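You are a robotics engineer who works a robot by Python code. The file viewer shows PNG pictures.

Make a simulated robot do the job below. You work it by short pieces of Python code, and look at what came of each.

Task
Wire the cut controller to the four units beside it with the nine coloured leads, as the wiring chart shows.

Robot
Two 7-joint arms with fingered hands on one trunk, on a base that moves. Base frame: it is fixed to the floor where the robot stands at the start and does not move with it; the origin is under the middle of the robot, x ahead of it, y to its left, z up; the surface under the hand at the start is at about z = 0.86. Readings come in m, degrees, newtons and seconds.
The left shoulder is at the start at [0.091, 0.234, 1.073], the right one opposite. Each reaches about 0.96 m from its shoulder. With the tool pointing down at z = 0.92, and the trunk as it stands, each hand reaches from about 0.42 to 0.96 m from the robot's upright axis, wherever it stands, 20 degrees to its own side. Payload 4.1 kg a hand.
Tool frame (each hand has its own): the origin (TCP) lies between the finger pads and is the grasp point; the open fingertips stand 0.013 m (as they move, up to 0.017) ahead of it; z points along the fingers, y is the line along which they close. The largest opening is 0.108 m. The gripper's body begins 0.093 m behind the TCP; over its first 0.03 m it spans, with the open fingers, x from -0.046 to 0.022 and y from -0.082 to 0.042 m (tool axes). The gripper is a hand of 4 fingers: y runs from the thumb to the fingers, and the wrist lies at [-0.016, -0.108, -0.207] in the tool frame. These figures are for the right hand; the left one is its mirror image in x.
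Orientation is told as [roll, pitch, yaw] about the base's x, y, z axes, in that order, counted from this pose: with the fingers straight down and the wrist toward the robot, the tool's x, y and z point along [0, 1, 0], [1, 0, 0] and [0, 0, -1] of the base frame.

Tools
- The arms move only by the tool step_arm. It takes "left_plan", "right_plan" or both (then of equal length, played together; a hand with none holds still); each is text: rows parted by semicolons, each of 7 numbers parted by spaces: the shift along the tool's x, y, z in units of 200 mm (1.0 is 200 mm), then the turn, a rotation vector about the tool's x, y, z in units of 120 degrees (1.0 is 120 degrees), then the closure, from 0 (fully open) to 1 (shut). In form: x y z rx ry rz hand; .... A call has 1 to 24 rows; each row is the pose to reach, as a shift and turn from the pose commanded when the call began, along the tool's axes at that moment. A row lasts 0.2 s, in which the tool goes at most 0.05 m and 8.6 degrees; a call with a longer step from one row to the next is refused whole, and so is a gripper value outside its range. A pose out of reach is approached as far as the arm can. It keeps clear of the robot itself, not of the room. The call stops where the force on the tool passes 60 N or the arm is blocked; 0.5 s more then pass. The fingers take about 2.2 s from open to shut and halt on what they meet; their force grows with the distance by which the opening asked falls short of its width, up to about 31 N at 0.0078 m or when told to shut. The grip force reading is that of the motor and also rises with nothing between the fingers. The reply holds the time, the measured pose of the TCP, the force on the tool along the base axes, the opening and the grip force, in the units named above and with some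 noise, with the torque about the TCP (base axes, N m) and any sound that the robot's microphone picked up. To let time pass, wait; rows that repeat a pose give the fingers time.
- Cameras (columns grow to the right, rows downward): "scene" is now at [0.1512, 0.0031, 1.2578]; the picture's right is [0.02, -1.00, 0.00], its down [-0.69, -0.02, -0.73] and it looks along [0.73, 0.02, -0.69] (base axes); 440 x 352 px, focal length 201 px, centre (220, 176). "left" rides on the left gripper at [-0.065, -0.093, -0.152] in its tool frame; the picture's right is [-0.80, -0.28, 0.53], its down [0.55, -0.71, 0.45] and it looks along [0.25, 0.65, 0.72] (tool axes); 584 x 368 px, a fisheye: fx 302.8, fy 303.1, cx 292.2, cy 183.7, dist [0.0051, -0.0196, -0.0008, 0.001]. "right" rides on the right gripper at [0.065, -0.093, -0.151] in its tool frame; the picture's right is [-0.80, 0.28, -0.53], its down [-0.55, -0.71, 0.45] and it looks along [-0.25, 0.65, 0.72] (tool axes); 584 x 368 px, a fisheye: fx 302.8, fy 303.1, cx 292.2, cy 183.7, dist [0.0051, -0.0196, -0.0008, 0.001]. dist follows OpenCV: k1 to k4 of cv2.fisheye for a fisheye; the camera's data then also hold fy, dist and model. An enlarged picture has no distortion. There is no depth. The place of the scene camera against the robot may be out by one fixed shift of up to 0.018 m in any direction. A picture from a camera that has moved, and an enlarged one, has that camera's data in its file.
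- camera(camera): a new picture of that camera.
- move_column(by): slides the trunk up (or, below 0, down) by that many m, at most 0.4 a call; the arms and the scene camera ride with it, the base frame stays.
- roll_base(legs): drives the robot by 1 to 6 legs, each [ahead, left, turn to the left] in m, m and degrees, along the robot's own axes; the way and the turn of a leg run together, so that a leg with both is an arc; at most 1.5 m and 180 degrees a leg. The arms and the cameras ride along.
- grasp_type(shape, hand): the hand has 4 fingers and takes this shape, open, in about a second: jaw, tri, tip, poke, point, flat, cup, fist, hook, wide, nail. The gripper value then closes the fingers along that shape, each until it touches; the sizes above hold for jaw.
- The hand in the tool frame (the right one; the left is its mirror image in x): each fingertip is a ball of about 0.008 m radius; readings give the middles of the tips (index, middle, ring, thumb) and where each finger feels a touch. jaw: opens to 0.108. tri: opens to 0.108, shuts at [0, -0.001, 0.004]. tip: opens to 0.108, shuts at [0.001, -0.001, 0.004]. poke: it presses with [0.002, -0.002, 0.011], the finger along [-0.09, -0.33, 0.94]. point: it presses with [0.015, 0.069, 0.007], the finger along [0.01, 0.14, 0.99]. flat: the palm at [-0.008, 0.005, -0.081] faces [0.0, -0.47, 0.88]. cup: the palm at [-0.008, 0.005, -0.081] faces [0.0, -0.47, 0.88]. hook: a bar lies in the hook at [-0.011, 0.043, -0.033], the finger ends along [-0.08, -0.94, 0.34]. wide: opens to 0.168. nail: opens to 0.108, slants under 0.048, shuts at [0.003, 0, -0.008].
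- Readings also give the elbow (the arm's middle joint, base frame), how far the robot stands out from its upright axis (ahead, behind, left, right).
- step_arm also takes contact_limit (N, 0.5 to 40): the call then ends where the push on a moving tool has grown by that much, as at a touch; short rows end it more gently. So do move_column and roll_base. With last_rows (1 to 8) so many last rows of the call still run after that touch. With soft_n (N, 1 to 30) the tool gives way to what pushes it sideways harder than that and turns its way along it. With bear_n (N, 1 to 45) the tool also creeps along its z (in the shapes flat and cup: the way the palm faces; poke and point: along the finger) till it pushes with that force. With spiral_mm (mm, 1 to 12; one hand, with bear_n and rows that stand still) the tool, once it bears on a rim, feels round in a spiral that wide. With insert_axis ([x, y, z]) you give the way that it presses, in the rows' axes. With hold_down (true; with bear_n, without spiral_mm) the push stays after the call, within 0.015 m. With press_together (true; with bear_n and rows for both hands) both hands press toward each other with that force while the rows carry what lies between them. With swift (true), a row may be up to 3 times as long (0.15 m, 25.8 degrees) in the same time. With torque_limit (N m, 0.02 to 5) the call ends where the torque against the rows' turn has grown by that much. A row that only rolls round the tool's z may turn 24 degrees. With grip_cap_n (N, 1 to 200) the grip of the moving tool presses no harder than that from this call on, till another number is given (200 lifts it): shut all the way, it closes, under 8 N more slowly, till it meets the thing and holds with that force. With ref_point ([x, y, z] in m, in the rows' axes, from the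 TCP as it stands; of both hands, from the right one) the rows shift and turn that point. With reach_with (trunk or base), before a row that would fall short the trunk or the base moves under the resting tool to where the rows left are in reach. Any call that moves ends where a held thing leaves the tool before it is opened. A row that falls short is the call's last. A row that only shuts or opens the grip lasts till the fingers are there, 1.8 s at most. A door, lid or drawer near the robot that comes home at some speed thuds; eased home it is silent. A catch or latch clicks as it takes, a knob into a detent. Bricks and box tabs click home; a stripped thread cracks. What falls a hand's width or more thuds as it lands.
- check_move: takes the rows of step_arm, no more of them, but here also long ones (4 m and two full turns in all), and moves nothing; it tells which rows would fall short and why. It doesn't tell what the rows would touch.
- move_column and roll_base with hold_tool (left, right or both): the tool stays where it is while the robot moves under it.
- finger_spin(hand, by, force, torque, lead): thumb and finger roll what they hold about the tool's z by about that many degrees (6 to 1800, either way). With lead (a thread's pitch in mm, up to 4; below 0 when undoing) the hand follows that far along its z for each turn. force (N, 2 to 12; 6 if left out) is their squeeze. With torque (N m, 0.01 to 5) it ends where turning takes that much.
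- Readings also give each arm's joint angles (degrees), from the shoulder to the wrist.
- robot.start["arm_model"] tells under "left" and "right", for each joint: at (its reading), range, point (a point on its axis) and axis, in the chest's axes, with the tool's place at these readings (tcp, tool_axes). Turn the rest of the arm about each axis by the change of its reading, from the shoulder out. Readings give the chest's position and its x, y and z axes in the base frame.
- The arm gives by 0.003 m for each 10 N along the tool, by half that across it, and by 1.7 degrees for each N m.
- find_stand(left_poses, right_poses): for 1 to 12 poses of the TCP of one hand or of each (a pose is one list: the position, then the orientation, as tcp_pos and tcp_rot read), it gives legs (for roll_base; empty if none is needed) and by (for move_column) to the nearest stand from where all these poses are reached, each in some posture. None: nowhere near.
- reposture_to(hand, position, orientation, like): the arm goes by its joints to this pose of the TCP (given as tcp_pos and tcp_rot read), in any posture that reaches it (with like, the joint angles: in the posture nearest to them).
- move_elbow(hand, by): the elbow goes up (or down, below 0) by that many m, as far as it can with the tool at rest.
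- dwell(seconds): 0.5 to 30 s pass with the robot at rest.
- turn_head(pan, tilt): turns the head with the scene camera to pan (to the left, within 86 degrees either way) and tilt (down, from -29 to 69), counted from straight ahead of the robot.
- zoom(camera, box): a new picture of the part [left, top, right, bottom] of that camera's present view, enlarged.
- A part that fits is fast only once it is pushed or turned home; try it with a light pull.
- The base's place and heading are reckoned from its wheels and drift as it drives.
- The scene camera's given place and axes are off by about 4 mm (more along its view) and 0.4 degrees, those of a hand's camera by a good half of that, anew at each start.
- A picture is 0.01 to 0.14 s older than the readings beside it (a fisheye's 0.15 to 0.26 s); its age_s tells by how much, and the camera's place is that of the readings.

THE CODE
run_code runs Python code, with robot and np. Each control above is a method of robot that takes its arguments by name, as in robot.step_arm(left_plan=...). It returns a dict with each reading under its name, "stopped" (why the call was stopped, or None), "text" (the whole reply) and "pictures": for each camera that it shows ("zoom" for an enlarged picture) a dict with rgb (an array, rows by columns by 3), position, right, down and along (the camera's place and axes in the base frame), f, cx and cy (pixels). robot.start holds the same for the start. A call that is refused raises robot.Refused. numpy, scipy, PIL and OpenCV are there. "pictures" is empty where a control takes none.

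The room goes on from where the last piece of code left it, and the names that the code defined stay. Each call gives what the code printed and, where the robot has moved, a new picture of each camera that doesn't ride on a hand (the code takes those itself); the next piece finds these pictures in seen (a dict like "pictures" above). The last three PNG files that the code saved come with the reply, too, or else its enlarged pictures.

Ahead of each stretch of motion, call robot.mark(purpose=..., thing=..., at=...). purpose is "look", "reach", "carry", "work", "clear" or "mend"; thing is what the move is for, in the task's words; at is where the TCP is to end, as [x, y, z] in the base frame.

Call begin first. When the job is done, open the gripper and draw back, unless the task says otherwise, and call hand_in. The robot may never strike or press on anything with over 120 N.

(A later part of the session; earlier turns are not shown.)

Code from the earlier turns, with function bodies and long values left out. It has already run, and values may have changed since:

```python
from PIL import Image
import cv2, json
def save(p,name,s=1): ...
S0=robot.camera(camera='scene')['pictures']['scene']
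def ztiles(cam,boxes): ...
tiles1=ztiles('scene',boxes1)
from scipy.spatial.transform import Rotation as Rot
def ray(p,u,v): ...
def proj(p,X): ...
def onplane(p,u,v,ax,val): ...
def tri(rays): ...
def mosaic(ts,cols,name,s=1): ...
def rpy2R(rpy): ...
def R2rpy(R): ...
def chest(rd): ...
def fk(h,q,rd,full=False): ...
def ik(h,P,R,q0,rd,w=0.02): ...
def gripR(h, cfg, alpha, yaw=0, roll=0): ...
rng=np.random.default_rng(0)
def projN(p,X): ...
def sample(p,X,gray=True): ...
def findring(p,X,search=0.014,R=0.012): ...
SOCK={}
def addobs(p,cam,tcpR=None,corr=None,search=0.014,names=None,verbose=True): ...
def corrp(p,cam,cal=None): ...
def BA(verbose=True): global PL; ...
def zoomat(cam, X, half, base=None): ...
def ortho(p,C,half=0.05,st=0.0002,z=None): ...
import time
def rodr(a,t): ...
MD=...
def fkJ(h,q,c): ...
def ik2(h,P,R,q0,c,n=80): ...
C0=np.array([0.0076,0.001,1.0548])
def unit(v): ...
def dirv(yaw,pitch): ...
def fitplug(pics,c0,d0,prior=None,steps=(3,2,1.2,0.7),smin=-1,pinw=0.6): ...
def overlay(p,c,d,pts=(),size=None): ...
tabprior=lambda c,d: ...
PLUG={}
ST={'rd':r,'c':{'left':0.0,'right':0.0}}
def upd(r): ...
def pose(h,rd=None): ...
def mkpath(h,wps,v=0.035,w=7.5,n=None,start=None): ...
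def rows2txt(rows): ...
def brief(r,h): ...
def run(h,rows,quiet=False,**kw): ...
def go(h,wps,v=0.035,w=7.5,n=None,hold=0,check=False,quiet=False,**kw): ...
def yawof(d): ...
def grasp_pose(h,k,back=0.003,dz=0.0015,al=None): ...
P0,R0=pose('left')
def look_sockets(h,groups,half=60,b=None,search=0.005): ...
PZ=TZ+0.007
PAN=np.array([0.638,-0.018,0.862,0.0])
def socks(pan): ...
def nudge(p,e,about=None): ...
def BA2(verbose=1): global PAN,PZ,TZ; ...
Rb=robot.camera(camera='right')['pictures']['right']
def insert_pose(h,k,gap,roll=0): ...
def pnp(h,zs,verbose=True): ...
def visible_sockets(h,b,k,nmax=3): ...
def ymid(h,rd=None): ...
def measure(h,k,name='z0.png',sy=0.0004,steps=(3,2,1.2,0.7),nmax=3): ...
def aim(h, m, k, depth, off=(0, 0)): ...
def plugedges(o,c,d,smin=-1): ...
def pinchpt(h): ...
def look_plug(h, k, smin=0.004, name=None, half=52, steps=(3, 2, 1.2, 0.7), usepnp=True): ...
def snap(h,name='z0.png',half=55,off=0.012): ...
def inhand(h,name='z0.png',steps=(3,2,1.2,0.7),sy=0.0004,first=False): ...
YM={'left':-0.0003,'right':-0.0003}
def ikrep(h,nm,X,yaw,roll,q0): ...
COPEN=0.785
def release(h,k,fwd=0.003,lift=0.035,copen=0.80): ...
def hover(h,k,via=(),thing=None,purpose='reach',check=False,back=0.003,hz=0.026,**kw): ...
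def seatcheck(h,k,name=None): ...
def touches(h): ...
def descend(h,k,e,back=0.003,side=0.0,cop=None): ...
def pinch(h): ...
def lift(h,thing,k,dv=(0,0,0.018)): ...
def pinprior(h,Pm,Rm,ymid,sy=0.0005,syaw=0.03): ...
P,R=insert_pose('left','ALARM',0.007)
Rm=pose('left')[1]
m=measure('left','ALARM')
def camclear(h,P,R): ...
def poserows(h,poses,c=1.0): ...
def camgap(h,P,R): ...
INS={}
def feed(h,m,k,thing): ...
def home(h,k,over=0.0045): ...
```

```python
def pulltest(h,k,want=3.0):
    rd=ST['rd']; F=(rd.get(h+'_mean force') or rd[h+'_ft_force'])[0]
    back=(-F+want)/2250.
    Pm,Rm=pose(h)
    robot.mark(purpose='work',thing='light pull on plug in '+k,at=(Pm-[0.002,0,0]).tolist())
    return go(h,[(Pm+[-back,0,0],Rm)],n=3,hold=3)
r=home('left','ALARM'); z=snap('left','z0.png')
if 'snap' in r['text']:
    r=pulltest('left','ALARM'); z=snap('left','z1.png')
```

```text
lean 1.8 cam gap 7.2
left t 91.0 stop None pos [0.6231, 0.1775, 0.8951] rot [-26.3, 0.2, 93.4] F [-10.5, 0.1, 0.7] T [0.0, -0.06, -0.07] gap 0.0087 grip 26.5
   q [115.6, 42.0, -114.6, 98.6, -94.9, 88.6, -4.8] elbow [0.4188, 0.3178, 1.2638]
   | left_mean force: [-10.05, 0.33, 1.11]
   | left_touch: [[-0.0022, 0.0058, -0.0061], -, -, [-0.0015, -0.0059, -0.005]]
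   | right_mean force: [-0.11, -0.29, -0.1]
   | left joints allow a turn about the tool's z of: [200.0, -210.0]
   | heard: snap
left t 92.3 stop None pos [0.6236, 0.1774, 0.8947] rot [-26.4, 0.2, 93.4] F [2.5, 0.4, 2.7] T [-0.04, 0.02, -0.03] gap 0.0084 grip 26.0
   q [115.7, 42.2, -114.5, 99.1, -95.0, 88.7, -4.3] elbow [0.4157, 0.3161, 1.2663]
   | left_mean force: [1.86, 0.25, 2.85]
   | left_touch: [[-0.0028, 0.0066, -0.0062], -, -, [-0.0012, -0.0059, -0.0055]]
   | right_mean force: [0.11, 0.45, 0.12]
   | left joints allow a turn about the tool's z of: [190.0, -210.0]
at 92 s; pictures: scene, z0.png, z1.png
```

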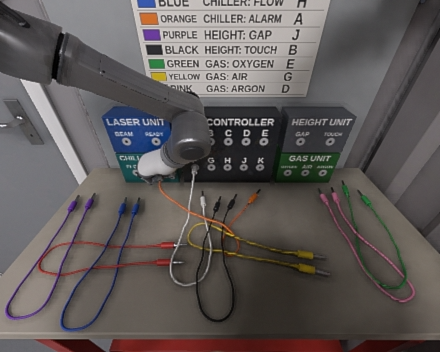

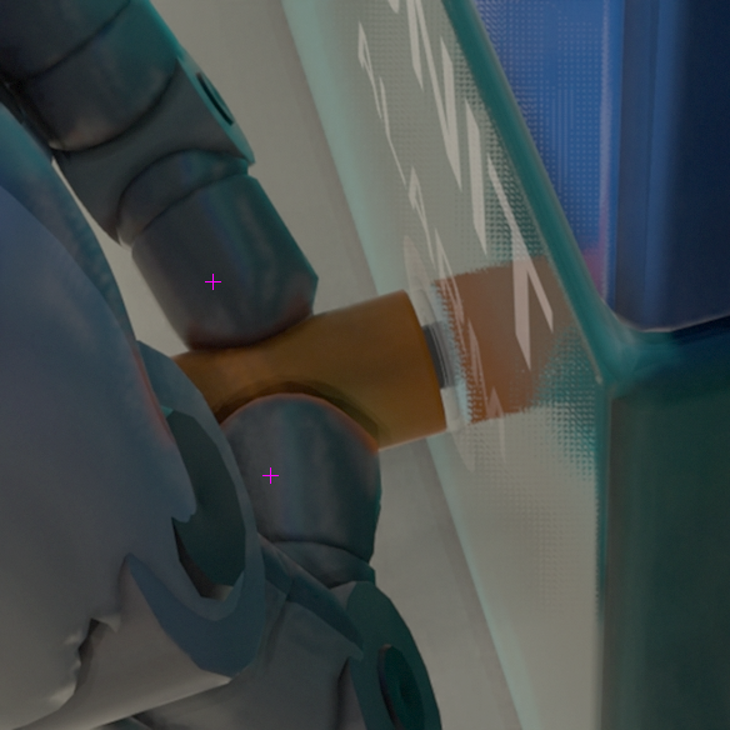

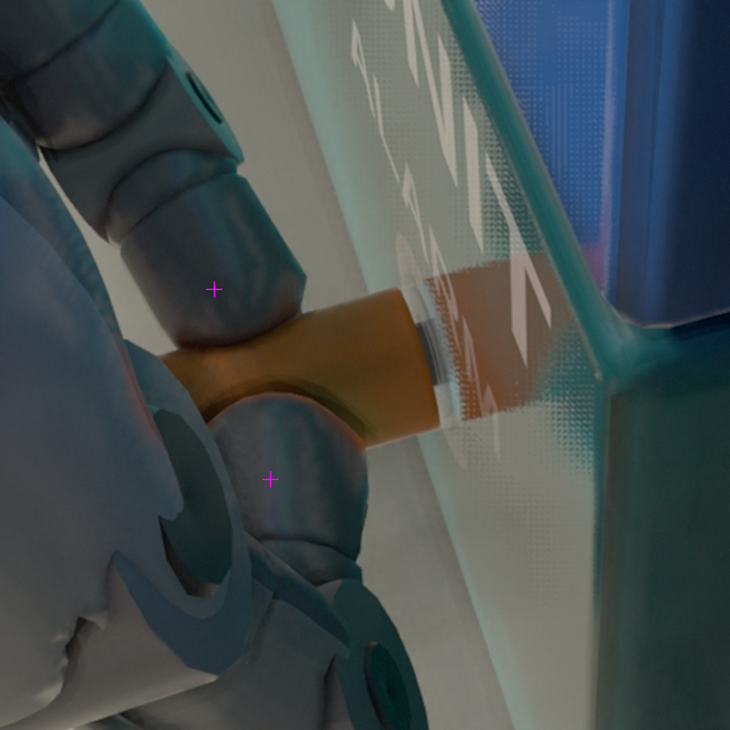

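```python
Pm,Rm=pose('left')
robot.mark(purpose='work',thing='press orange plug home in ALARM',at=(Pm+[0.002,0,0]).tolist())
r=go('left',[(Pm+[0.0095,0,-0.0005],Rm)],n=5,hold=2,contact_limit=20); z=snap('left','z0.png')
```

```text
left t 93.9 stop None pos [0.6263, 0.1757, 0.8951] rot [-26.4, 0.2, 93.3] F [-18.0, 1.5, 3.2] T [0.02, -0.07, -0.07] gap 0.009 grip 26.3
   q [115.3, 41.8, -114.6, 98.1, -95.2, 88.5, -5.0] elbow [0.4191, 0.3177, 1.2638]
   | left_mean force: [-17.1, 0.43, 3.38]
   | left_touch: [[-0.0021, 0.0057, -0.0055], -, -, [-0.0022, -0.0063, -0.0046]]
   | right_mean force: [-0.06, 0.44, 0.16]
   | left joints allow a turn about the tool's z of: [200.0, -210.0]
at 94 s; pictures: scene, z0.png
```

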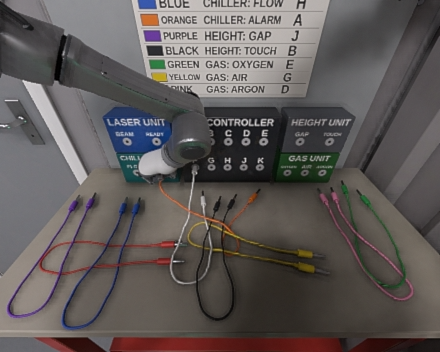

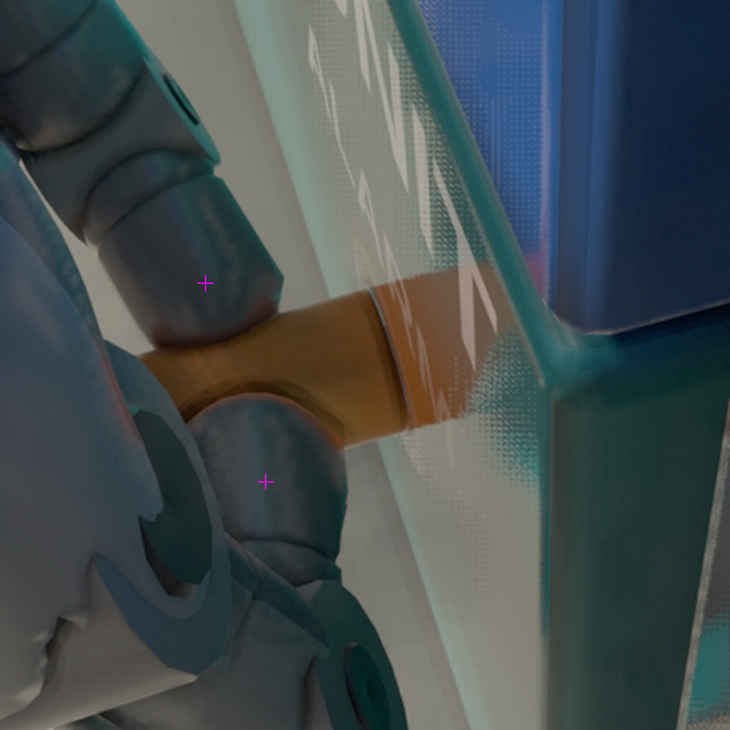

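```python
r=release('left','ALARM',fwd=-0.0075)
seatcheck('left','ALARM','z1.png')
def tablemap(name='map.png',x=(0.28,0.66),y=(-0.48,0.48),st=0.0006,z=None):
    Sb=robot.camera(camera='scene')['pictures']['scene']; pc=corrp(Sb,'scene')
    xs=np.arange(x[1],x[0],-st); ys=np.arange(y[1],y[0],-st)
    P=np.stack(np.broadcast_arrays(xs[:,None],ys[None,:],np.array(z or PZ)),-1)
    uv=projN(pc,P.reshape(-1,3)); lo=np.clip(uv.min(0),0,[440,352]); hi=np.clip(uv.max(0),0,[440,352])
    M=np.nan_to_num(sample(pc,P,gray=False))
    nx=max(1,int(np.ceil((hi[0]-lo[0])/145))); ny=max(1,int(np.ceil((hi[1]-lo[1])/115)))
    for i in range(nx):
        for j in range(ny):
            bx=[lo[0]+(hi[0]-lo[0])*i/nx-2,lo[1]+(hi[1]-lo[1])*j/ny-2,lo[0]+(hi[0]-lo[0])*(i+1)/nx+2,lo[1]+(hi[1]-lo[1])*(j+1)/ny+2]
            t=robot.zoom(camera='scene',box=[int(v) for v in np.clip(bx,0,[440,352,440,352])])['pictures']['zoom']
            S=sample(corrp(t,'scene'),P,gray=False); ok=~np.isnan(S).any(2); M[ok]=S[ok]
    im=(255*(M/255)**0.7).astype(np.uint8).copy()
    for yy in np.arange(np.ceil(y[0]*20)/20,y[1],0.05):
        u=int((y[1]-yy)/st); cv2.line(im,(u,0),(u,8),(0,255,255),1); cv2.putText(im,f'{yy:.2f}',(u-18,22),0,0.42,(0,255,255),1)
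    for xx in np.arange(np.ceil(x[0]*20)/20,x[1],0.05):
        v=int((x[1]-xx)/st); cv2.line(im,(0,v),(8,v),(0,255,255),1); cv2.putText(im,f'{xx:.2f}',(10,v+4),0,0.42,(0,255,255),1)
    Image.fromarray(im).save(name); ST['map']=(x[1],y[1],st)
def mp(u,v): a,b_,st=ST['map']; return np.array([a-v*st,b_-u*st,PZ])
def refit(k,body=None,tip=None,name=None):
    c,d=PLUG[k]
    if body: c=mp(*body); d=unit(mp(*tip)-c)
    z=corrp(zoomat('scene',c+0.012*d,29),'scene'); c2,d2,n=fitplug([z],c,d,tabprior,steps=(4,3,2,1.2,0.7))
    print(k,c2,round(yawof(d2),1),n,'shift',np.round((c2-PLUG[k][0])*1000,1)); PLUG[k]=(c2,d2)
    u,v=proj(z,c2+0.012*d2).astype(int); im=np.pad(overlay(z,c2,d2),((150,150),(150,150),(0,0)))
    return im[v+20:v+280,u+20:u+280]
tablemap()
```

```text
left t 96.5 stop None pos [0.6039, 0.1762, 0.9253] rot [-26.6, 0.2, 93.3] F [-0.8, 0.2, -0.6] T [-0.01, 0.0, 0.03] gap 0.0226 grip 0.0
   q [118.8, 44.4, -113.2, 102.8, -93.1, 91.0, -3.9] elbow [0.4057, 0.3242, 1.2846]
   | left joints allow a turn about the tool's z of: [190.0, -200.0]
pnp [] [0. 0. 0. 0. 0. 0.] res None
ALARM seat: centre offset mm [ 0.46 -0.42  0.9 ] [0.9999 0.0092 0.0075] 31
at 96 s; pictures: scene, z1.png, map.png
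```

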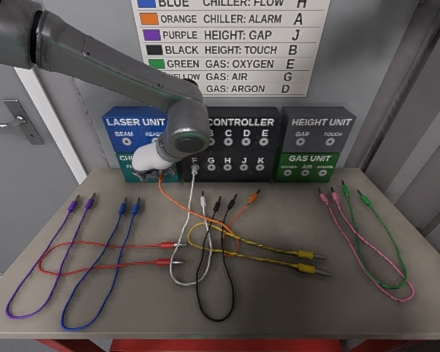

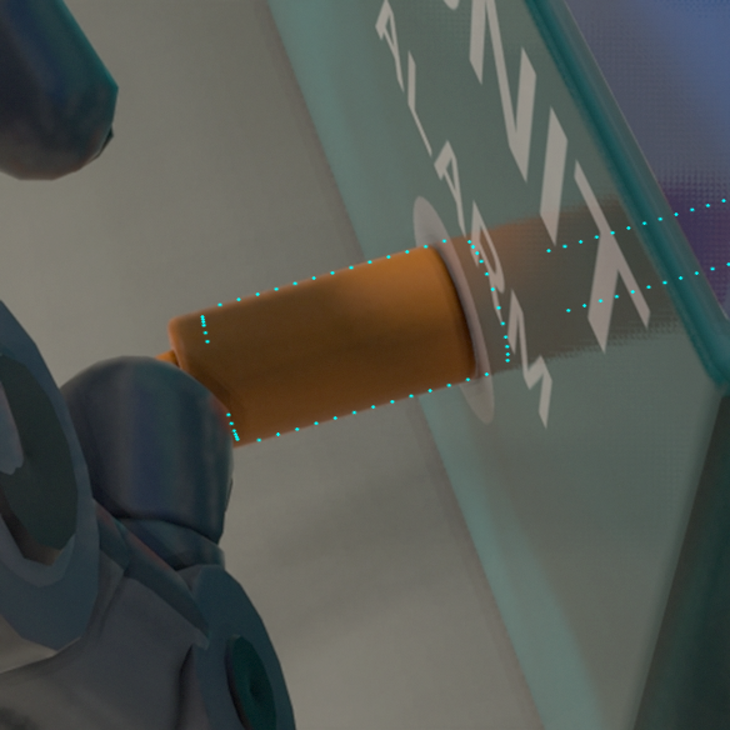

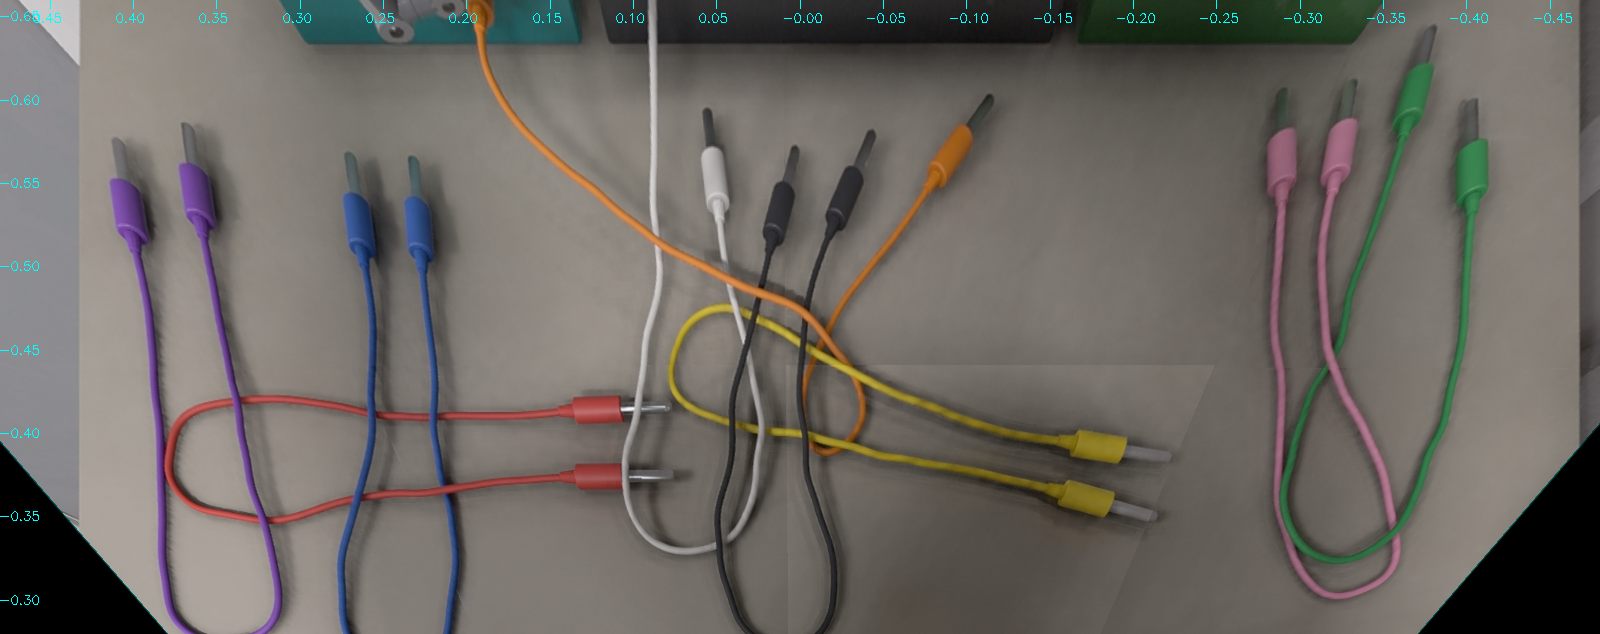

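```python
AL=27
def handpts(h,P,R):
    s=1 if h=='right' else -1
    L=[[0,0.078,0.012],[0,-0.07,0.012],[-0.04*s,0.078,0.012],[0.08*s,-0.1,-0.16],[-0.05*s,0.04,-0.1],[0.025*s,0.04,-0.1]]
    return P+np.array(L)@R.T
def simjoint(h,qa,qb,n=11,show=True):
    out=[]
    for s in np.linspace(0,1,n):
        q=np.array(qa)*(1-s)+np.array(qb)*s; P,R,J,ps=fkJ(h,q,C0); hp=handpts(h,P,R)
        out.append(np.r_[P,hp[:,0].max(),hp[:,2].min(),ps[3],ps[5]])
        if show: print(round(s,1),'tcp',np.round(P,2),'z-axis',np.round(R[:,2],1),'maxx %.2f'%hp[:,0].max(),'elbow',np.round(ps[3],2),'wrist',np.round(ps[5],2))
    return np.array(out)
qR=np.array(ST['rd']['right_joint angles'])
qT=ikrep('right','above pink',[0.50,-0.30,1.05],0,0,[111,60,-117,117,-108,87,-4])
o=simjoint('right',qR,qT)
P,R=grasp_pose('right','pinkL'); ST['c']['right']=0
rows=mkpath('right',[(P+[-0.03,0,0.1],R,0)],n=12)
print(robot.check_move(right_plan=rows2txt(rows))['text'])
```

```text
right above pink roll 0 [ 137.   74. -118.  124.  -92.   96.  -18.] err 0.0 margin 19 elbow [ 0.26 -0.47  1.34] wrist [ 0.39 -0.19  1.22]
0.0 tcp [ 0.6  -0.33  1.31] z-axis [ 0.  0. -1.] maxx 0.67 elbow [ 0.26 -0.11  1.41] wrist [ 0.49 -0.35  1.52]
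0.1 tcp [ 0.42 -0.51  1.32] z-axis [-0.2 -0.2 -1. ] maxx 0.50 elbow [ 0.26 -0.16  1.43] wrist [ 0.36 -0.46  1.54]
0.2 tcp [ 0.2  -0.58  1.33] z-axis [-0.5 -0.1 -0.9] maxx 0.29 elbow [ 0.26 -0.2   1.44] wrist [ 0.21 -0.51  1.55]
0.3 tcp [-0.01 -0.52  1.33] z-axis [-0.7  0.2 -0.7] maxx 0.10 elbow [ 0.25 -0.23  1.44] wrist [ 0.07 -0.5   1.55]
0.4 tcp [-0.13 -0.36  1.33] z-axis [-0.6  0.5 -0.6] maxx 0.01 elbow [ 0.25 -0.26  1.44] wrist [-0.03 -0.42  1.54]
0.5 tcp [-0.12 -0.17  1.34] z-axis [-0.4  0.8 -0.5] maxx -0.00 elbow [ 0.25 -0.29  1.43] wrist [-0.07 -0.3   1.53]
0.6 tcp [-0.01 -0.03  1.33] z-axis [-0.1  0.9 -0.4] maxx 0.06 elbow [ 0.26 -0.32  1.42] wrist [-0.03 -0.18  1.51]
0.7 tcp [0.16 0.03 1.3 ] z-axis [ 0.2  0.9 -0.5] maxx 0.19 elbow [ 0.26 -0.36  1.41] wrist [ 0.07 -0.09  1.48]
0.8 tcp [ 0.34 -0.01  1.24] z-axis [ 0.5  0.7 -0.6] maxx 0.37 elbow [ 0.27 -0.39  1.39] wrist [ 0.2  -0.07  1.42]
0.9 tcp [ 0.46 -0.14  1.15] z-axis [ 0.6  0.3 -0.7] maxx 0.48 elbow [ 0.26 -0.43  1.37] wrist [ 0.32 -0.11  1.33]
1.0 tcp [ 0.5  -0.3   1.04] z-axis [ 0.5  0.  -0.9] maxx 0.51 elbow [ 0.26 -0.47  1.34] wrist [ 0.39 -0.19  1.22]
right hand would fall short: row 4, 5, 6, 7, 8, 9, 10, 11, 12 (row 4: the arm would meet the robot's body; short by 0.013 m and 3.0 degrees; another posture of the arm reaches the last pose; with reach_with the robot looks for a place from which the rows are in reach)
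right fingertips at the last pose, as now bent (base frame): [[0.54, -0.351, 0.963], [0.523, -0.352, 0.954], [0.505, -0.352, 0.949], [0.524, -0.229, 0.957]]
at 96 s; pictures: scene
```

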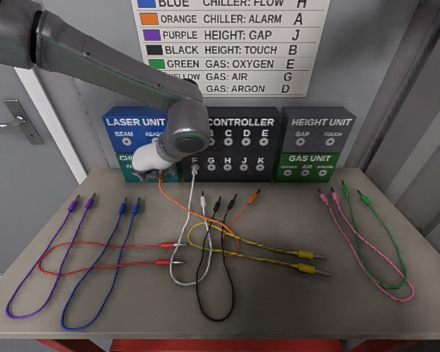

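```python
RI=gripR('left','I',AL)
robot.mark(purpose='clear',thing='left hand out of the right arm\'s way',at=[0.52,0.46,0.98])
r=go('left',[([0.56,0.25,0.965],RI),([0.52,0.46,0.98],RI)])
Pm,Rm=pose('right')
for tgt in ([0.47,-0.44,1.29],[0.45,-0.5,1.3],[0.48,-0.38,1.3]):
    go('right',[(tgt,Rm,0)],check=True)
```

```text
left t 99.8 stop None pos [0.5197, 0.458, 0.9799] rot [-26.8, -0.1, 90.3] F [0.1, 0.5, -0.4] T [-0.01, -0.01, 0.0] gap 0.0226 grip 0.1
   q [128.9, 96.2, -122.0, 121.9, -111.7, 89.8, -36.6] elbow [0.176, 0.5684, 1.2448]
   | left joints allow a turn about the tool's z of: [90.0, -240.0]
7 rows: every row is in reach
right fingertips at the last pose, as now bent (base frame): [[0.53, -0.432, 1.286], [0.531, -0.451, 1.286], [0.531, -0.469, 1.29], [0.408, -0.448, 1.288]]
9 rows: every row is in reach
right fingertips at the last pose, as now bent (base frame): [[0.51, -0.492, 1.296], [0.511, -0.511, 1.296], [0.511, -0.529, 1.3], [0.388, -0.508, 1.298]]
6 rows: every row is in reach
right fingertips at the last pose, as now bent (base frame): [[0.54, -0.372, 1.296], [0.541, -0.391, 1.296], [0.541, -0.409, 1.3], [0.418, -0.388, 1.298]]
at 100 s; pictures: scene
```

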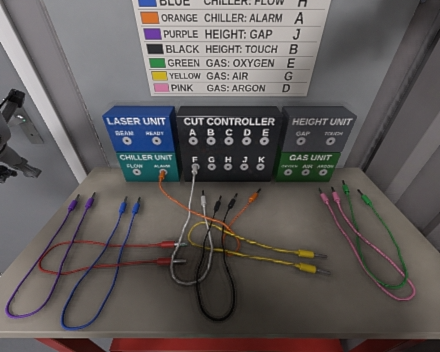

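```python
ims=[refit(k) for k in ('pinkL','pinkR','greenL','greenR')]
robot.mark(purpose='reach',thing='pink lead, first plug',at=grasp_pose('right','pinkL')[0].tolist())
r=upd(robot.grasp_type(shape='nail',hand='right'))
r=go('right',[([0.47,-0.42,1.30],Rm,COPEN)])
qT=ikrep('right','goal',[0.47,-0.36,1.17],0,0,[111,60,-117,117,-108,87,-4])
RR=gripR('right','I',AL)
try:
    r=upd(robot.reposture_to(hand='right',position=[0.47,-0.36,1.17],orientation=R2rpy(RR).tolist(),like=np.round(qT,1).tolist())); brief(r,'right')
except robot.Refused as ex: print('refused',ex)
```

```text
pinkL [ 0.5623 -0.2887  0.8681] 0.0 67 shift [1.3 0.4 0.5]
pinkR [ 0.5683 -0.3231  0.8681] -10.1 71 shift [1.4 0.4 0.5]
greenL [ 0.6011 -0.3674  0.868 ] -15.0 74 shift [1.5 0.2 0.5]
greenR [ 0.5563 -0.4027  0.868 ] -0.2 74 shift [1.1 0.4 0.5]
right t 103.3 stop None pos [0.4676, -0.4216, 1.3006] rot [-0.1, 0.2, 0.0] F [-0.1, 0.1, -0.3] T [0.01, -0.03, 0.0] gap 0.0227 grip 0.0
   q [156.2, 12.8, 104.5, 104.3, 64.3, 86.4, 98.2] elbow [0.2404, -0.1256, 1.4306]
   | right joints allow a turn about the tool's z of: [0.0, -90.0]
right goal roll 0 [ 152.   87. -117.  117.  -90.  108.  -41.] err 0.0 margin 7 elbow [ 0.17 -0.52  1.32] wrist [ 0.36 -0.25  1.34]
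refused it found no way there; nothing moved
at 103 s; pictures: scene, 278_zoom.png, 280_zoom.png, 282_zoom.png
```

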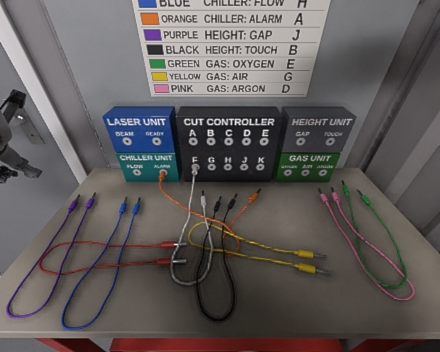

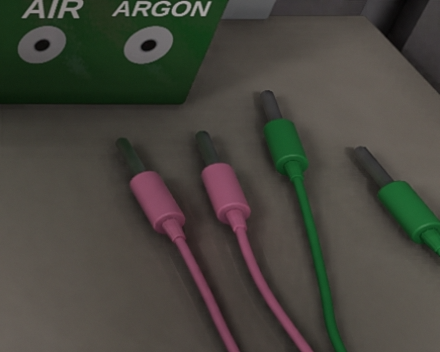

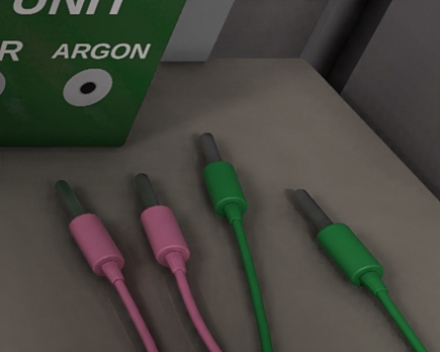

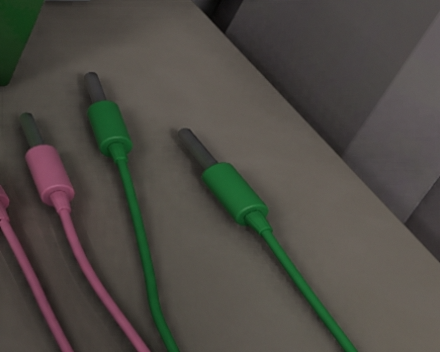

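```python
def fkB(h,Q,c):
    m=MD[h]; N=len(Q); R=np.tile(np.eye(3),(N,1,1)); t=np.tile(np.array(c,float),(N,1)); ps=[]
    for i in range(7):
        ps.append(R@m['p'][i]+t); a=m['a'][i]; K=np.array([[0,-a[2],a[1]],[a[2],0,-a[0]],[-a[1],a[0],0]])
        th=np.radians(Q[:,i]-m['at'][i])[:,None,None]; Ri=np.eye(3)+np.sin(th)*K+(1-np.cos(th))*(K@K)
        t=t+np.einsum('nij,nj->ni',R,m['p'][i]-Ri@m['p'][i]); R=R@Ri
    return R@m['tcp']+t,R@m['T'],np.stack(ps,1)
qR=np.array(ST['rd']['right_joint angles'])
qT=ikrep('right','goal',[0.52,-0.31,1.02],0,0,[111,60,-117,117,-108,87,-4])
HL=np.array([[0,0.045,0.0],[0,-0.05,0.0],[0.08,-0.1,-0.16],[-0.05,0.04,-0.1],[0.025,0.04,-0.1]])
def hopcost(qs,det=False):
    n=13; ss=np.linspace(0,1,n)[:,None]; Q=np.vstack([a*(1-ss)+b*ss for a,b in zip(qs[:-1],qs[1:])])
    P,R,ps=fkB('right',Q,C0); hp=P[:,None]+np.einsum('nij,kj->nki',R,HL)
    el,wr=ps[:,3],ps[:,5]; sh=ps[:,1]
    arm=np.stack([el,wr,(el+wr)/2,sh*0.3+el*0.7,(wr+P)/2],1)
    pen=[]; devs=[]
    for i in range(len(qs)-1):
        p=P[i*n:(i+1)*n]; d=p[-1]-p[0]; t=np.clip((p-p[0])@d/(d@d+1e-9),0,1); dev=np.linalg.norm(p-p[0]-t[:,None]*d,axis=1)
        pen+= [dev-0.16,min(p[0,2],p[-1,2])-0.03-p[:,2]]; devs.append(dev.max())
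    pen+=[(hp[...,0]-0.61).ravel(),(arm[...,0]-0.56).ravel(),(0.99-hp[...,2]).ravel(),(np.minimum(1.0-arm[...,2],arm[...,0]-0.15)).ravel(),(-0.72-hp[...,1]).ravel(),(-0.68-arm[...,1]).ravel(),(hp[...,1]-0.05).ravel()]
    allp=np.concatenate([hp,arm],1)
    pen+=[(0.235-np.linalg.norm(allp-[0.08,0,1.30],axis=2)).ravel(),(0.27-np.linalg.norm(allp-np.stack([0*allp[...,0],0*allp[...,0],np.clip(allp[...,2],0.5,1.05)],-1),axis=2)).ravel(),(0.2-np.linalg.norm(hp-sh[:,None],axis=2)).ravel()]
    pv=np.maximum(np.concatenate(pen),0)
    L=np.linalg.norm(np.diff(P,axis=0),axis=1).sum()+0.5*np.linalg.norm(np.diff(el,axis=0),axis=1).sum()+np.abs(np.diff(np.array(qs),axis=0)).sum()/1500
    if det: return L,pv.max(),devs
    return L+3000*(pv**2).sum()
from scipy.optimize import minimize
rg=MD['right']['rg']; t0=time.time(); sols=[]
for nm in (1,2):
    best=[]
    for it in range(5):
        x0=np.concatenate([qR+(qT-qR)*(j+1)/(nm+1)+rng.normal(0,25,7) for j in range(nm)]); bd=[(a+6,b_-6) for a,b_ in rg]*nm
        x0=np.clip(x0,*np.array(bd).T)
        s=minimize(lambda x:hopcost([qR,*x.reshape(-1,7),qT]),x0,bounds=bd,method='L-BFGS-B',options=dict(maxiter=80,eps=1e-3))
        best.append((s.fun,s.x))
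    f,x=min(best,key=lambda t:t[0]); sols.append(x.reshape(-1,7)); print(nm,round(f,2),np.round(x.reshape(-1,7)),hopcost([qR,*x.reshape(-1,7),qT],True),time.time()-t0)
```

```text
right goal roll 0 [ 132.   73. -118.  123.  -96.   94.  -17.] err 0.0 margin 21 elbow [ 0.27 -0.47  1.32] wrist [ 0.41 -0.2   1.19]
1 7.61 [[142. 127. -82.  96.  61. 109. 146.]] (np.float64(2.9642507003495937), np.float64(0.039293508099624425), [np.float64(0.16074836817778018), np.float64(0.16012748043076547)]) 2.9607391357421875
2 6.88 [[ 66.  64.  -4.  70.  45. 109. 108.]
 [ 75.  80. -51.  83. -36. 109.  89.]] (np.float64(2.223382433941029), np.float64(0.039293508099624425), [np.float64(0.1602749254792914), np.float64(0.11753124971478425), np.float64(0.033786443489873044)]) 18.176121473312378
at 103 s; pictures: none, as the robot has not moved
```

```python
for s in sols:
    qs=[qR,*s,qT]; print('---')
    for a,b_ in zip(qs[:-1],qs[1:]): simjoint('right',a,b_,6); print()
```

```text
---
0.0 tcp [ 0.47 -0.42  1.3 ] z-axis [ 0.  0. -1.] maxx 0.55 elbow [ 0.24 -0.13  1.43] wrist [ 0.36 -0.44  1.51]
0.2 tcp [ 0.22 -0.62  1.31] z-axis [ 0.2  0.1 -1. ] maxx 0.28 elbow [ 0.23 -0.27  1.45] wrist [ 0.09 -0.58  1.51]
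0.4 tcp [-0.05 -0.63  1.29] z-axis [ 0.3  0.1 -1. ] maxx -0.00 elbow [ 0.2  -0.41  1.42] wrist [-0.1  -0.55  1.5 ]
0.6 tcp [-0.19 -0.53  1.33] z-axis [ 0.1  0.1 -1. ] maxx -0.07 elbow [ 0.15 -0.51  1.35] wrist [-0.13 -0.47  1.55]
0.8 tcp [-0.16 -0.47  1.41] z-axis [-0.3  0.3 -0.9] maxx -0.02 elbow [ 0.09 -0.58  1.25] wrist [ 0.   -0.51  1.57]
1.0 tcp [-0.05 -0.54  1.41] z-axis [-0.6  0.6 -0.5] maxx 0.05 elbow [ 0.02 -0.6   1.13] wrist [ 0.14 -0.68  1.44]

0.0 tcp [-0.05 -0.54  1.41] z-axis [-0.6  0.6 -0.5] maxx 0.05 elbow [ 0.02 -0.6   1.13] wrist [ 0.14 -0.68  1.44]
0.2 tcp [ 0.11 -0.38  1.39] z-axis [-0.2  0.7 -0.7] maxx 0.15 elbow [ 0.07 -0.6   1.18] wrist [ 0.23 -0.56  1.48]
0.4 tcp [ 0.25 -0.29  1.29] z-axis [ 0.2  0.5 -0.9] maxx 0.31 elbow [ 0.12 -0.58  1.23] wrist [ 0.31 -0.43  1.46]
0.6 tcp [ 0.36 -0.27  1.16] z-axis [ 0.4  0.2 -0.9] maxx 0.43 elbow [ 0.17 -0.56  1.27] wrist [ 0.37 -0.32  1.39]
0.8 tcp [ 0.45 -0.29  1.07] z-axis [ 0.5  0.1 -0.8] maxx 0.50 elbow [ 0.22 -0.52  1.3 ] wrist [ 0.4  -0.24  1.29]
1.0 tcp [ 0.52 -0.31  1.01] z-axis [ 0.5  0.  -0.9] maxx 0.53 elbow [ 0.27 -0.47  1.32] wrist [ 0.41 -0.2   1.19]

---
0.0 tcp [ 0.47 -0.42  1.3 ] z-axis [ 0.  0. -1.] maxx 0.55 elbow [ 0.24 -0.13  1.43] wrist [ 0.36 -0.44  1.51]
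0.2 tcp [ 0.38 -0.57  1.27] z-axis [-0.3 -0.  -1. ] maxx 0.45 elbow [ 0.34 -0.21  1.38] wrist [ 0.33 -0.53  1.5 ]
0.4 tcp [ 0.28 -0.64  1.29] z-axis [-0.6  0.  -0.8] maxx 0.37 elbow [ 0.4  -0.3   1.31] wrist [ 0.33 -0.57  1.51]
0.6 tcp [ 0.21 -0.63  1.35] z-axis [-0.8  0.2 -0.6] maxx 0.39 elbow [ 0.42 -0.38  1.23] wrist [ 0.37 -0.57  1.51]
0.8 tcp [ 0.24 -0.58  1.4 ] z-axis [-0.9  0.4 -0.2] maxx 0.44 elbow [ 0.4  -0.46  1.14] wrist [ 0.47 -0.57  1.46]
1.0 tcp [ 0.34 -0.54  1.38] z-axis [-0.7  0.7  0. ] maxx 0.49 elbow [ 0.35 -0.52  1.07] wrist [ 0.56 -0.61  1.33]

0.0 tcp [ 0.34 -0.54  1.38] z-axis [-0.7  0.7  0. ] maxx 0.49 elbow [ 0.35 -0.52  1.07] wrist [ 0.56 -0.61  1.33]
0.2 tcp [ 0.36 -0.44  1.37] z-axis [-0.5  0.8 -0.2] maxx 0.48 elbow [ 0.34 -0.53  1.09] wrist [ 0.55 -0.57  1.35]
0.4 tcp [ 0.39 -0.36  1.33] z-axis [-0.4  0.8 -0.4] maxx 0.47 elbow [ 0.33 -0.54  1.1 ] wrist [ 0.55 -0.53  1.36]
0.6 tcp [ 0.43 -0.31  1.27] z-axis [-0.2  0.7 -0.7] maxx 0.47 elbow [ 0.32 -0.54  1.12] wrist [ 0.55 -0.49  1.35]
0.8 tcp [ 0.46 -0.3   1.19] z-axis [-0.1  0.5 -0.9] maxx 0.51 elbow [ 0.31 -0.55  1.13] wrist [ 0.56 -0.46  1.33]
1.0 tcp [ 0.48 -0.32  1.1 ] z-axis [ 0.   0.2 -1. ] maxx 0.53 elbow [ 0.29 -0.56  1.14] wrist [ 0.56 -0.43  1.3 ]

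0.0 tcp [ 0.48 -0.32  1.1 ] z-axis [ 0.   0.2 -1. ] maxx 0.53 elbow [ 0.29 -0.56  1.14] wrist [ 0.56 -0.43  1.3 ]
0.2 tcp [ 0.5  -0.29  1.06] z-axis [ 0.3  0.1 -1. ] maxx 0.56 elbow [ 0.31 -0.54  1.17] wrist [ 0.55 -0.34  1.29]
0.4 tcp [ 0.52 -0.28  1.04] z-axis [ 0.4  0.  -0.9] maxx 0.58 elbow [ 0.31 -0.52  1.21] wrist [ 0.52 -0.27  1.27]
0.6 tcp [ 0.53 -0.28  1.02] z-axis [ 0.5  0.1 -0.8] maxx 0.58 elbow [ 0.31 -0.51  1.25] wrist [ 0.49 -0.23  1.24]
0.8 tcp [ 0.53 -0.29  1.01] z-axis [ 0.5  0.1 -0.9] maxx 0.56 elbow [ 0.3  -0.49  1.28] wrist [ 0.45 -0.2   1.22]
1.0 tcp [ 0.52 -0.31  1.01] z-axis [ 0.5  0.  -0.9] maxx 0.53 elbow [ 0.27 -0.47  1.32] wrist [ 0.41 -0.2   1.19]
at 103 s; pictures: none, as the robot has not moved
```

```python
def hdir(p,u,v):
    o,d=ray(p,u,v); return o[:2],unit(d[:2])
def inter(a,b_):
    t=np.linalg.solve(np.c_[a[1],-b_[1]],b_[0]-a[0]); return a[0]+t[0]*a[1]
print('dark edge',inter(hdir(S0,1200/3,300/3),hdir(R0,560/2,570/2)))
for uv in ((1250,470),(1290,540),(1319,590)): print('scene edge bearing',np.degrees(np.arctan2(*hdir(S0,uv[0]/3,uv[1]/3)[1][::-1])))
for uv in ((470,640),(470,690),(600,730)): print('right edge bearing',np.degrees(np.arctan2(*hdir(R0,uv[0]/2,uv[1]/2)[1][::-1])))
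Rb=robot.camera(camera='right')['pictures']['right']; save(Rb,'r.png',2); print(Rb['position'])
```

```text
Traceback (most recent call last):
  File "code58", line 6, in <module>
    print('dark edge',inter(hdir(S0,1200/3,300/3),hdir(R0,560/2,570/2)))
                                                  ~~~~^^^^^^^^^^^^^^^^
  File "code58", line 3, in hdir
    o,d=ray(p,u,v); return o[:2],unit(d[:2])
        ~~~^^^^^^^
  File "code5", line 5, in ray
    x=(u-p['cx'])/p['f']; y=(v-p['cy'])/p.get('fy',p['f'])
         ~^^^^^^
IndexError: only integers, slices (`:`), ellipsis (`...`), numpy.newaxis (`None`) and integer or boolean arrays are valid indices
at 103 s; pictures: none, as the robot has not moved
```

```python
Rb=robot.camera(camera='right')['pictures']['right']; save(Rb,'r.png',2); print(Rb['position'])
Sb=robot.camera(camera='scene')['pictures']['scene']; save(Sb,'z0.png',3)
```

```text
[ 0.3763 -0.3571  1.4512]
at 103 s; pictures: r.png, z0.png
```

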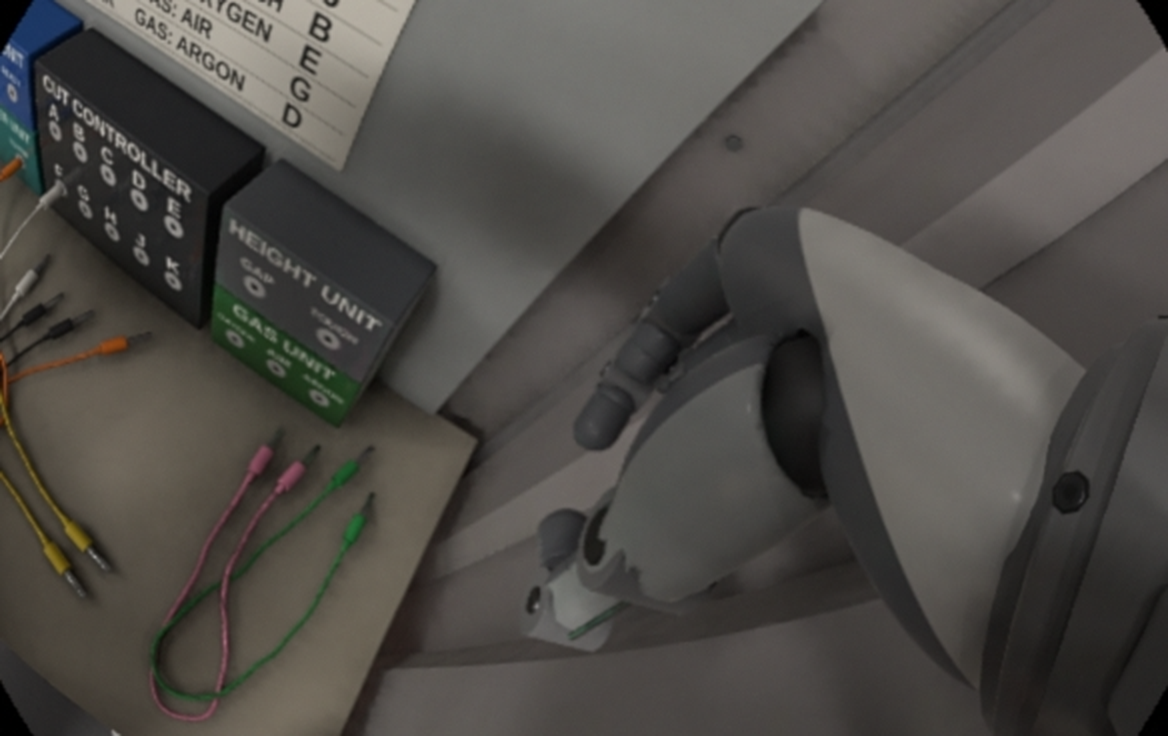

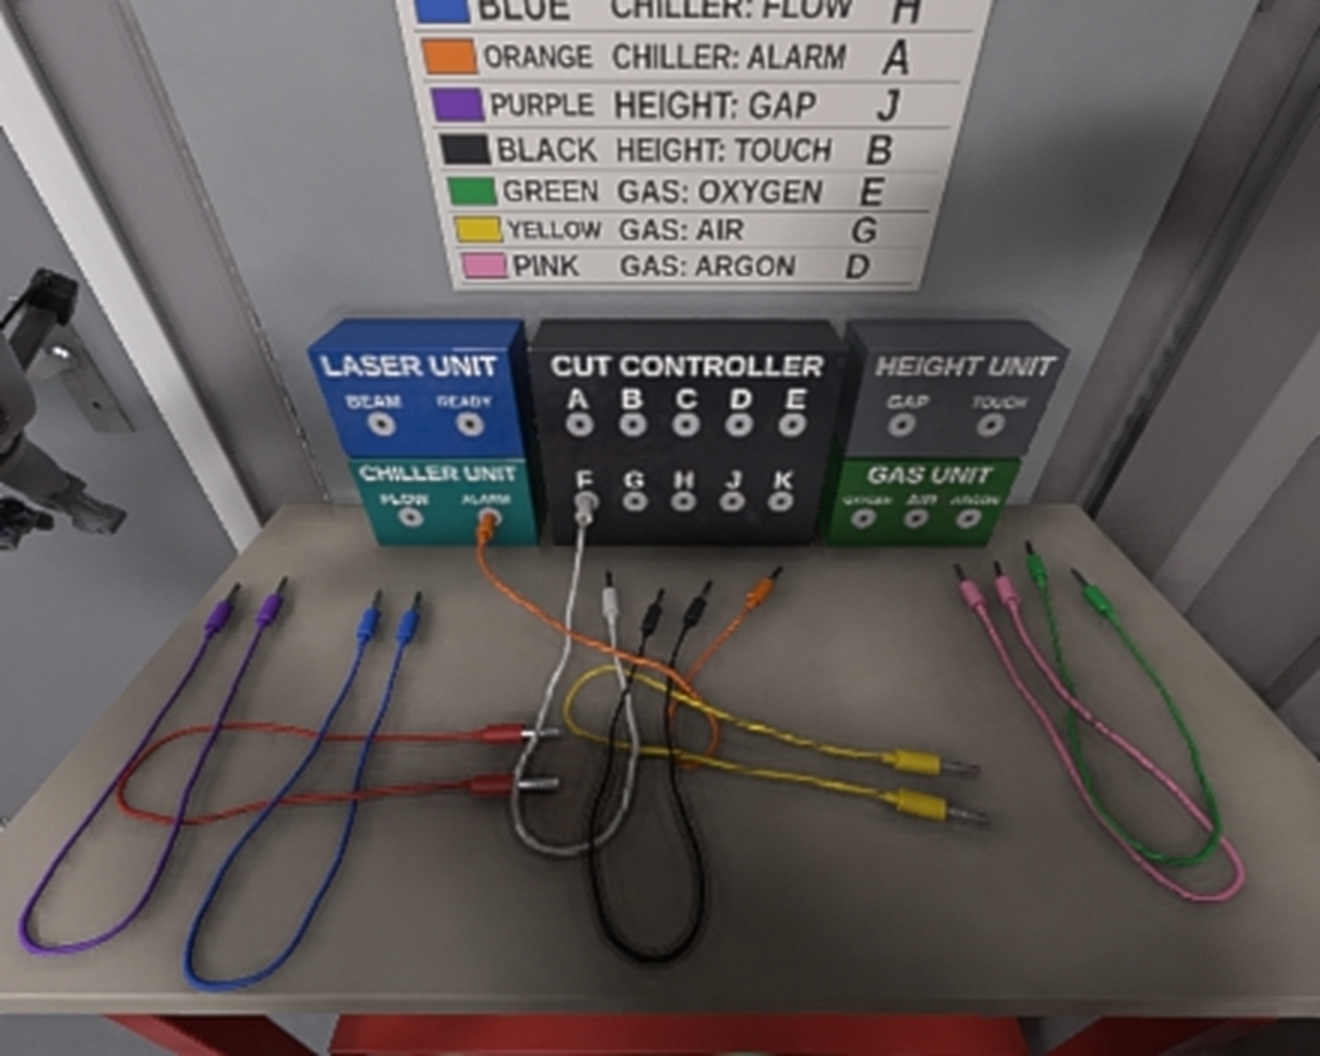

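```python
for a,b_ in (((1300,375),(1100,85)),((1300,460),(1130,180)),((1250,640),(800,620))):
    print(inter(hdir(Sb,a[0]/3,a[1]/3),hdir(Rb,b_[0]/2,b_[1]/2)))
save(robot.zoom(camera='scene',box=[340,90,440,260])['pictures']['zoom'],'z0.png',2)
```

```text
[ 0.5823 -0.4787]
[ 0.5652 -0.5064]
[ 0.2928 -0.199 ]
at 103 s; pictures: z0.png
```

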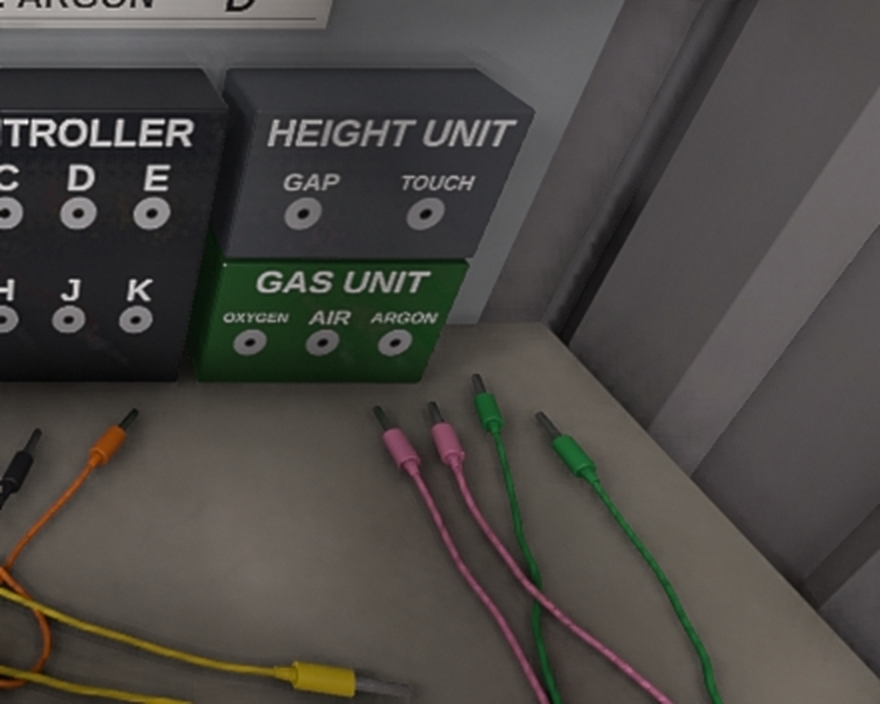

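```python
Rs0=dict(Rb,position=np.array([0.5062,-0.2662,1.4591]),right=np.array([0.2845,-0.7969,0.5328]),down=np.array([-0.7066,-0.55,-0.4453]),along=np.array([0.6479,-0.2498,-0.7195]))
def bear(p,u,v): return round(np.degrees(np.arctan2(*hdir(p,u,v)[1][::-1])),1)
print('start cam',[bear(Rs0,u/2,v/2) for u,v in ((560,570),(1120,300),(700,675),(900,645),(900,715))])
print('now cam',[bear(Rb,u/2,v/2) for u,v in ((1000,65),(1100,95),(1100,195),(800,585),(800,620))])
print('scene',[bear(Sb,u/3,v/3) for u,v in ((1250,195),(1300,365),(1300,460),(1290,620))])
print(inter(hdir(Rs0,280,285),hdir(Sb,1250/3,195/3)),inter(hdir(Rs0,280,285),hdir(Rb,500,32)))
print(inter(hdir(Rs0,450,322),hdir(Sb,1300/3,365/3)),inter(hdir(Rs0,450,322),hdir(Rb,550,47)))
print(inter(hdir(Rs0,450,357),hdir(Sb,1300/3,460/3)),inter(hdir(Rs0,450,357),hdir(Rb,550,97)))
```

```text
start cam [np.float64(-46.2), np.float64(-46.1), np.float64(-67.0), np.float64(-67.4), np.float64(-74.8)]
now cam [np.float64(-24.0), np.float64(-31.2), np.float64(-37.8), np.float64(-58.2), np.float64(-62.2)]
scene [np.float64(-40.9), np.float64(-48.0), np.float64(-51.1), np.float64(-56.4)]
[ 0.7128 -0.4818] [ 0.7544 -0.5251]
[ 0.6018 -0.4952] [ 0.6008 -0.4927]
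[ 0.5756 -0.5193] [ 0.5729 -0.5095]
at 103 s; pictures: none, as the robot has not moved
```

```python
robot.mark(purpose='look',thing='wall to the right of the table',at=pose('right')[0].tolist())
r=upd(robot.turn_head(pan=-72,tilt=38)); r=upd(robot.dwell(seconds=0.5))
Sw=robot.camera(camera='scene')['pictures']['scene']; save(Sw,'z0.png',3); print({k:v for k,v in Sw.items() if k!='rgb'}); print(r['stands out'])
```

```text
{'position': array([ 0.085 , -0.0951,  1.268 ]), 'right': array([-0.9508, -0.3097,  0.003 ]), 'down': array([-0.1926,  0.5836, -0.7889]), 'along': array([ 0.2425, -0.7506, -0.6146]), 'f': 200.6, 'cx': 220.0, 'cy': 176.0, 'age_s': 0.046}
[0.53, 0.289, 0.653, 0.484]
at 106 s; pictures: scene, z0.png
```

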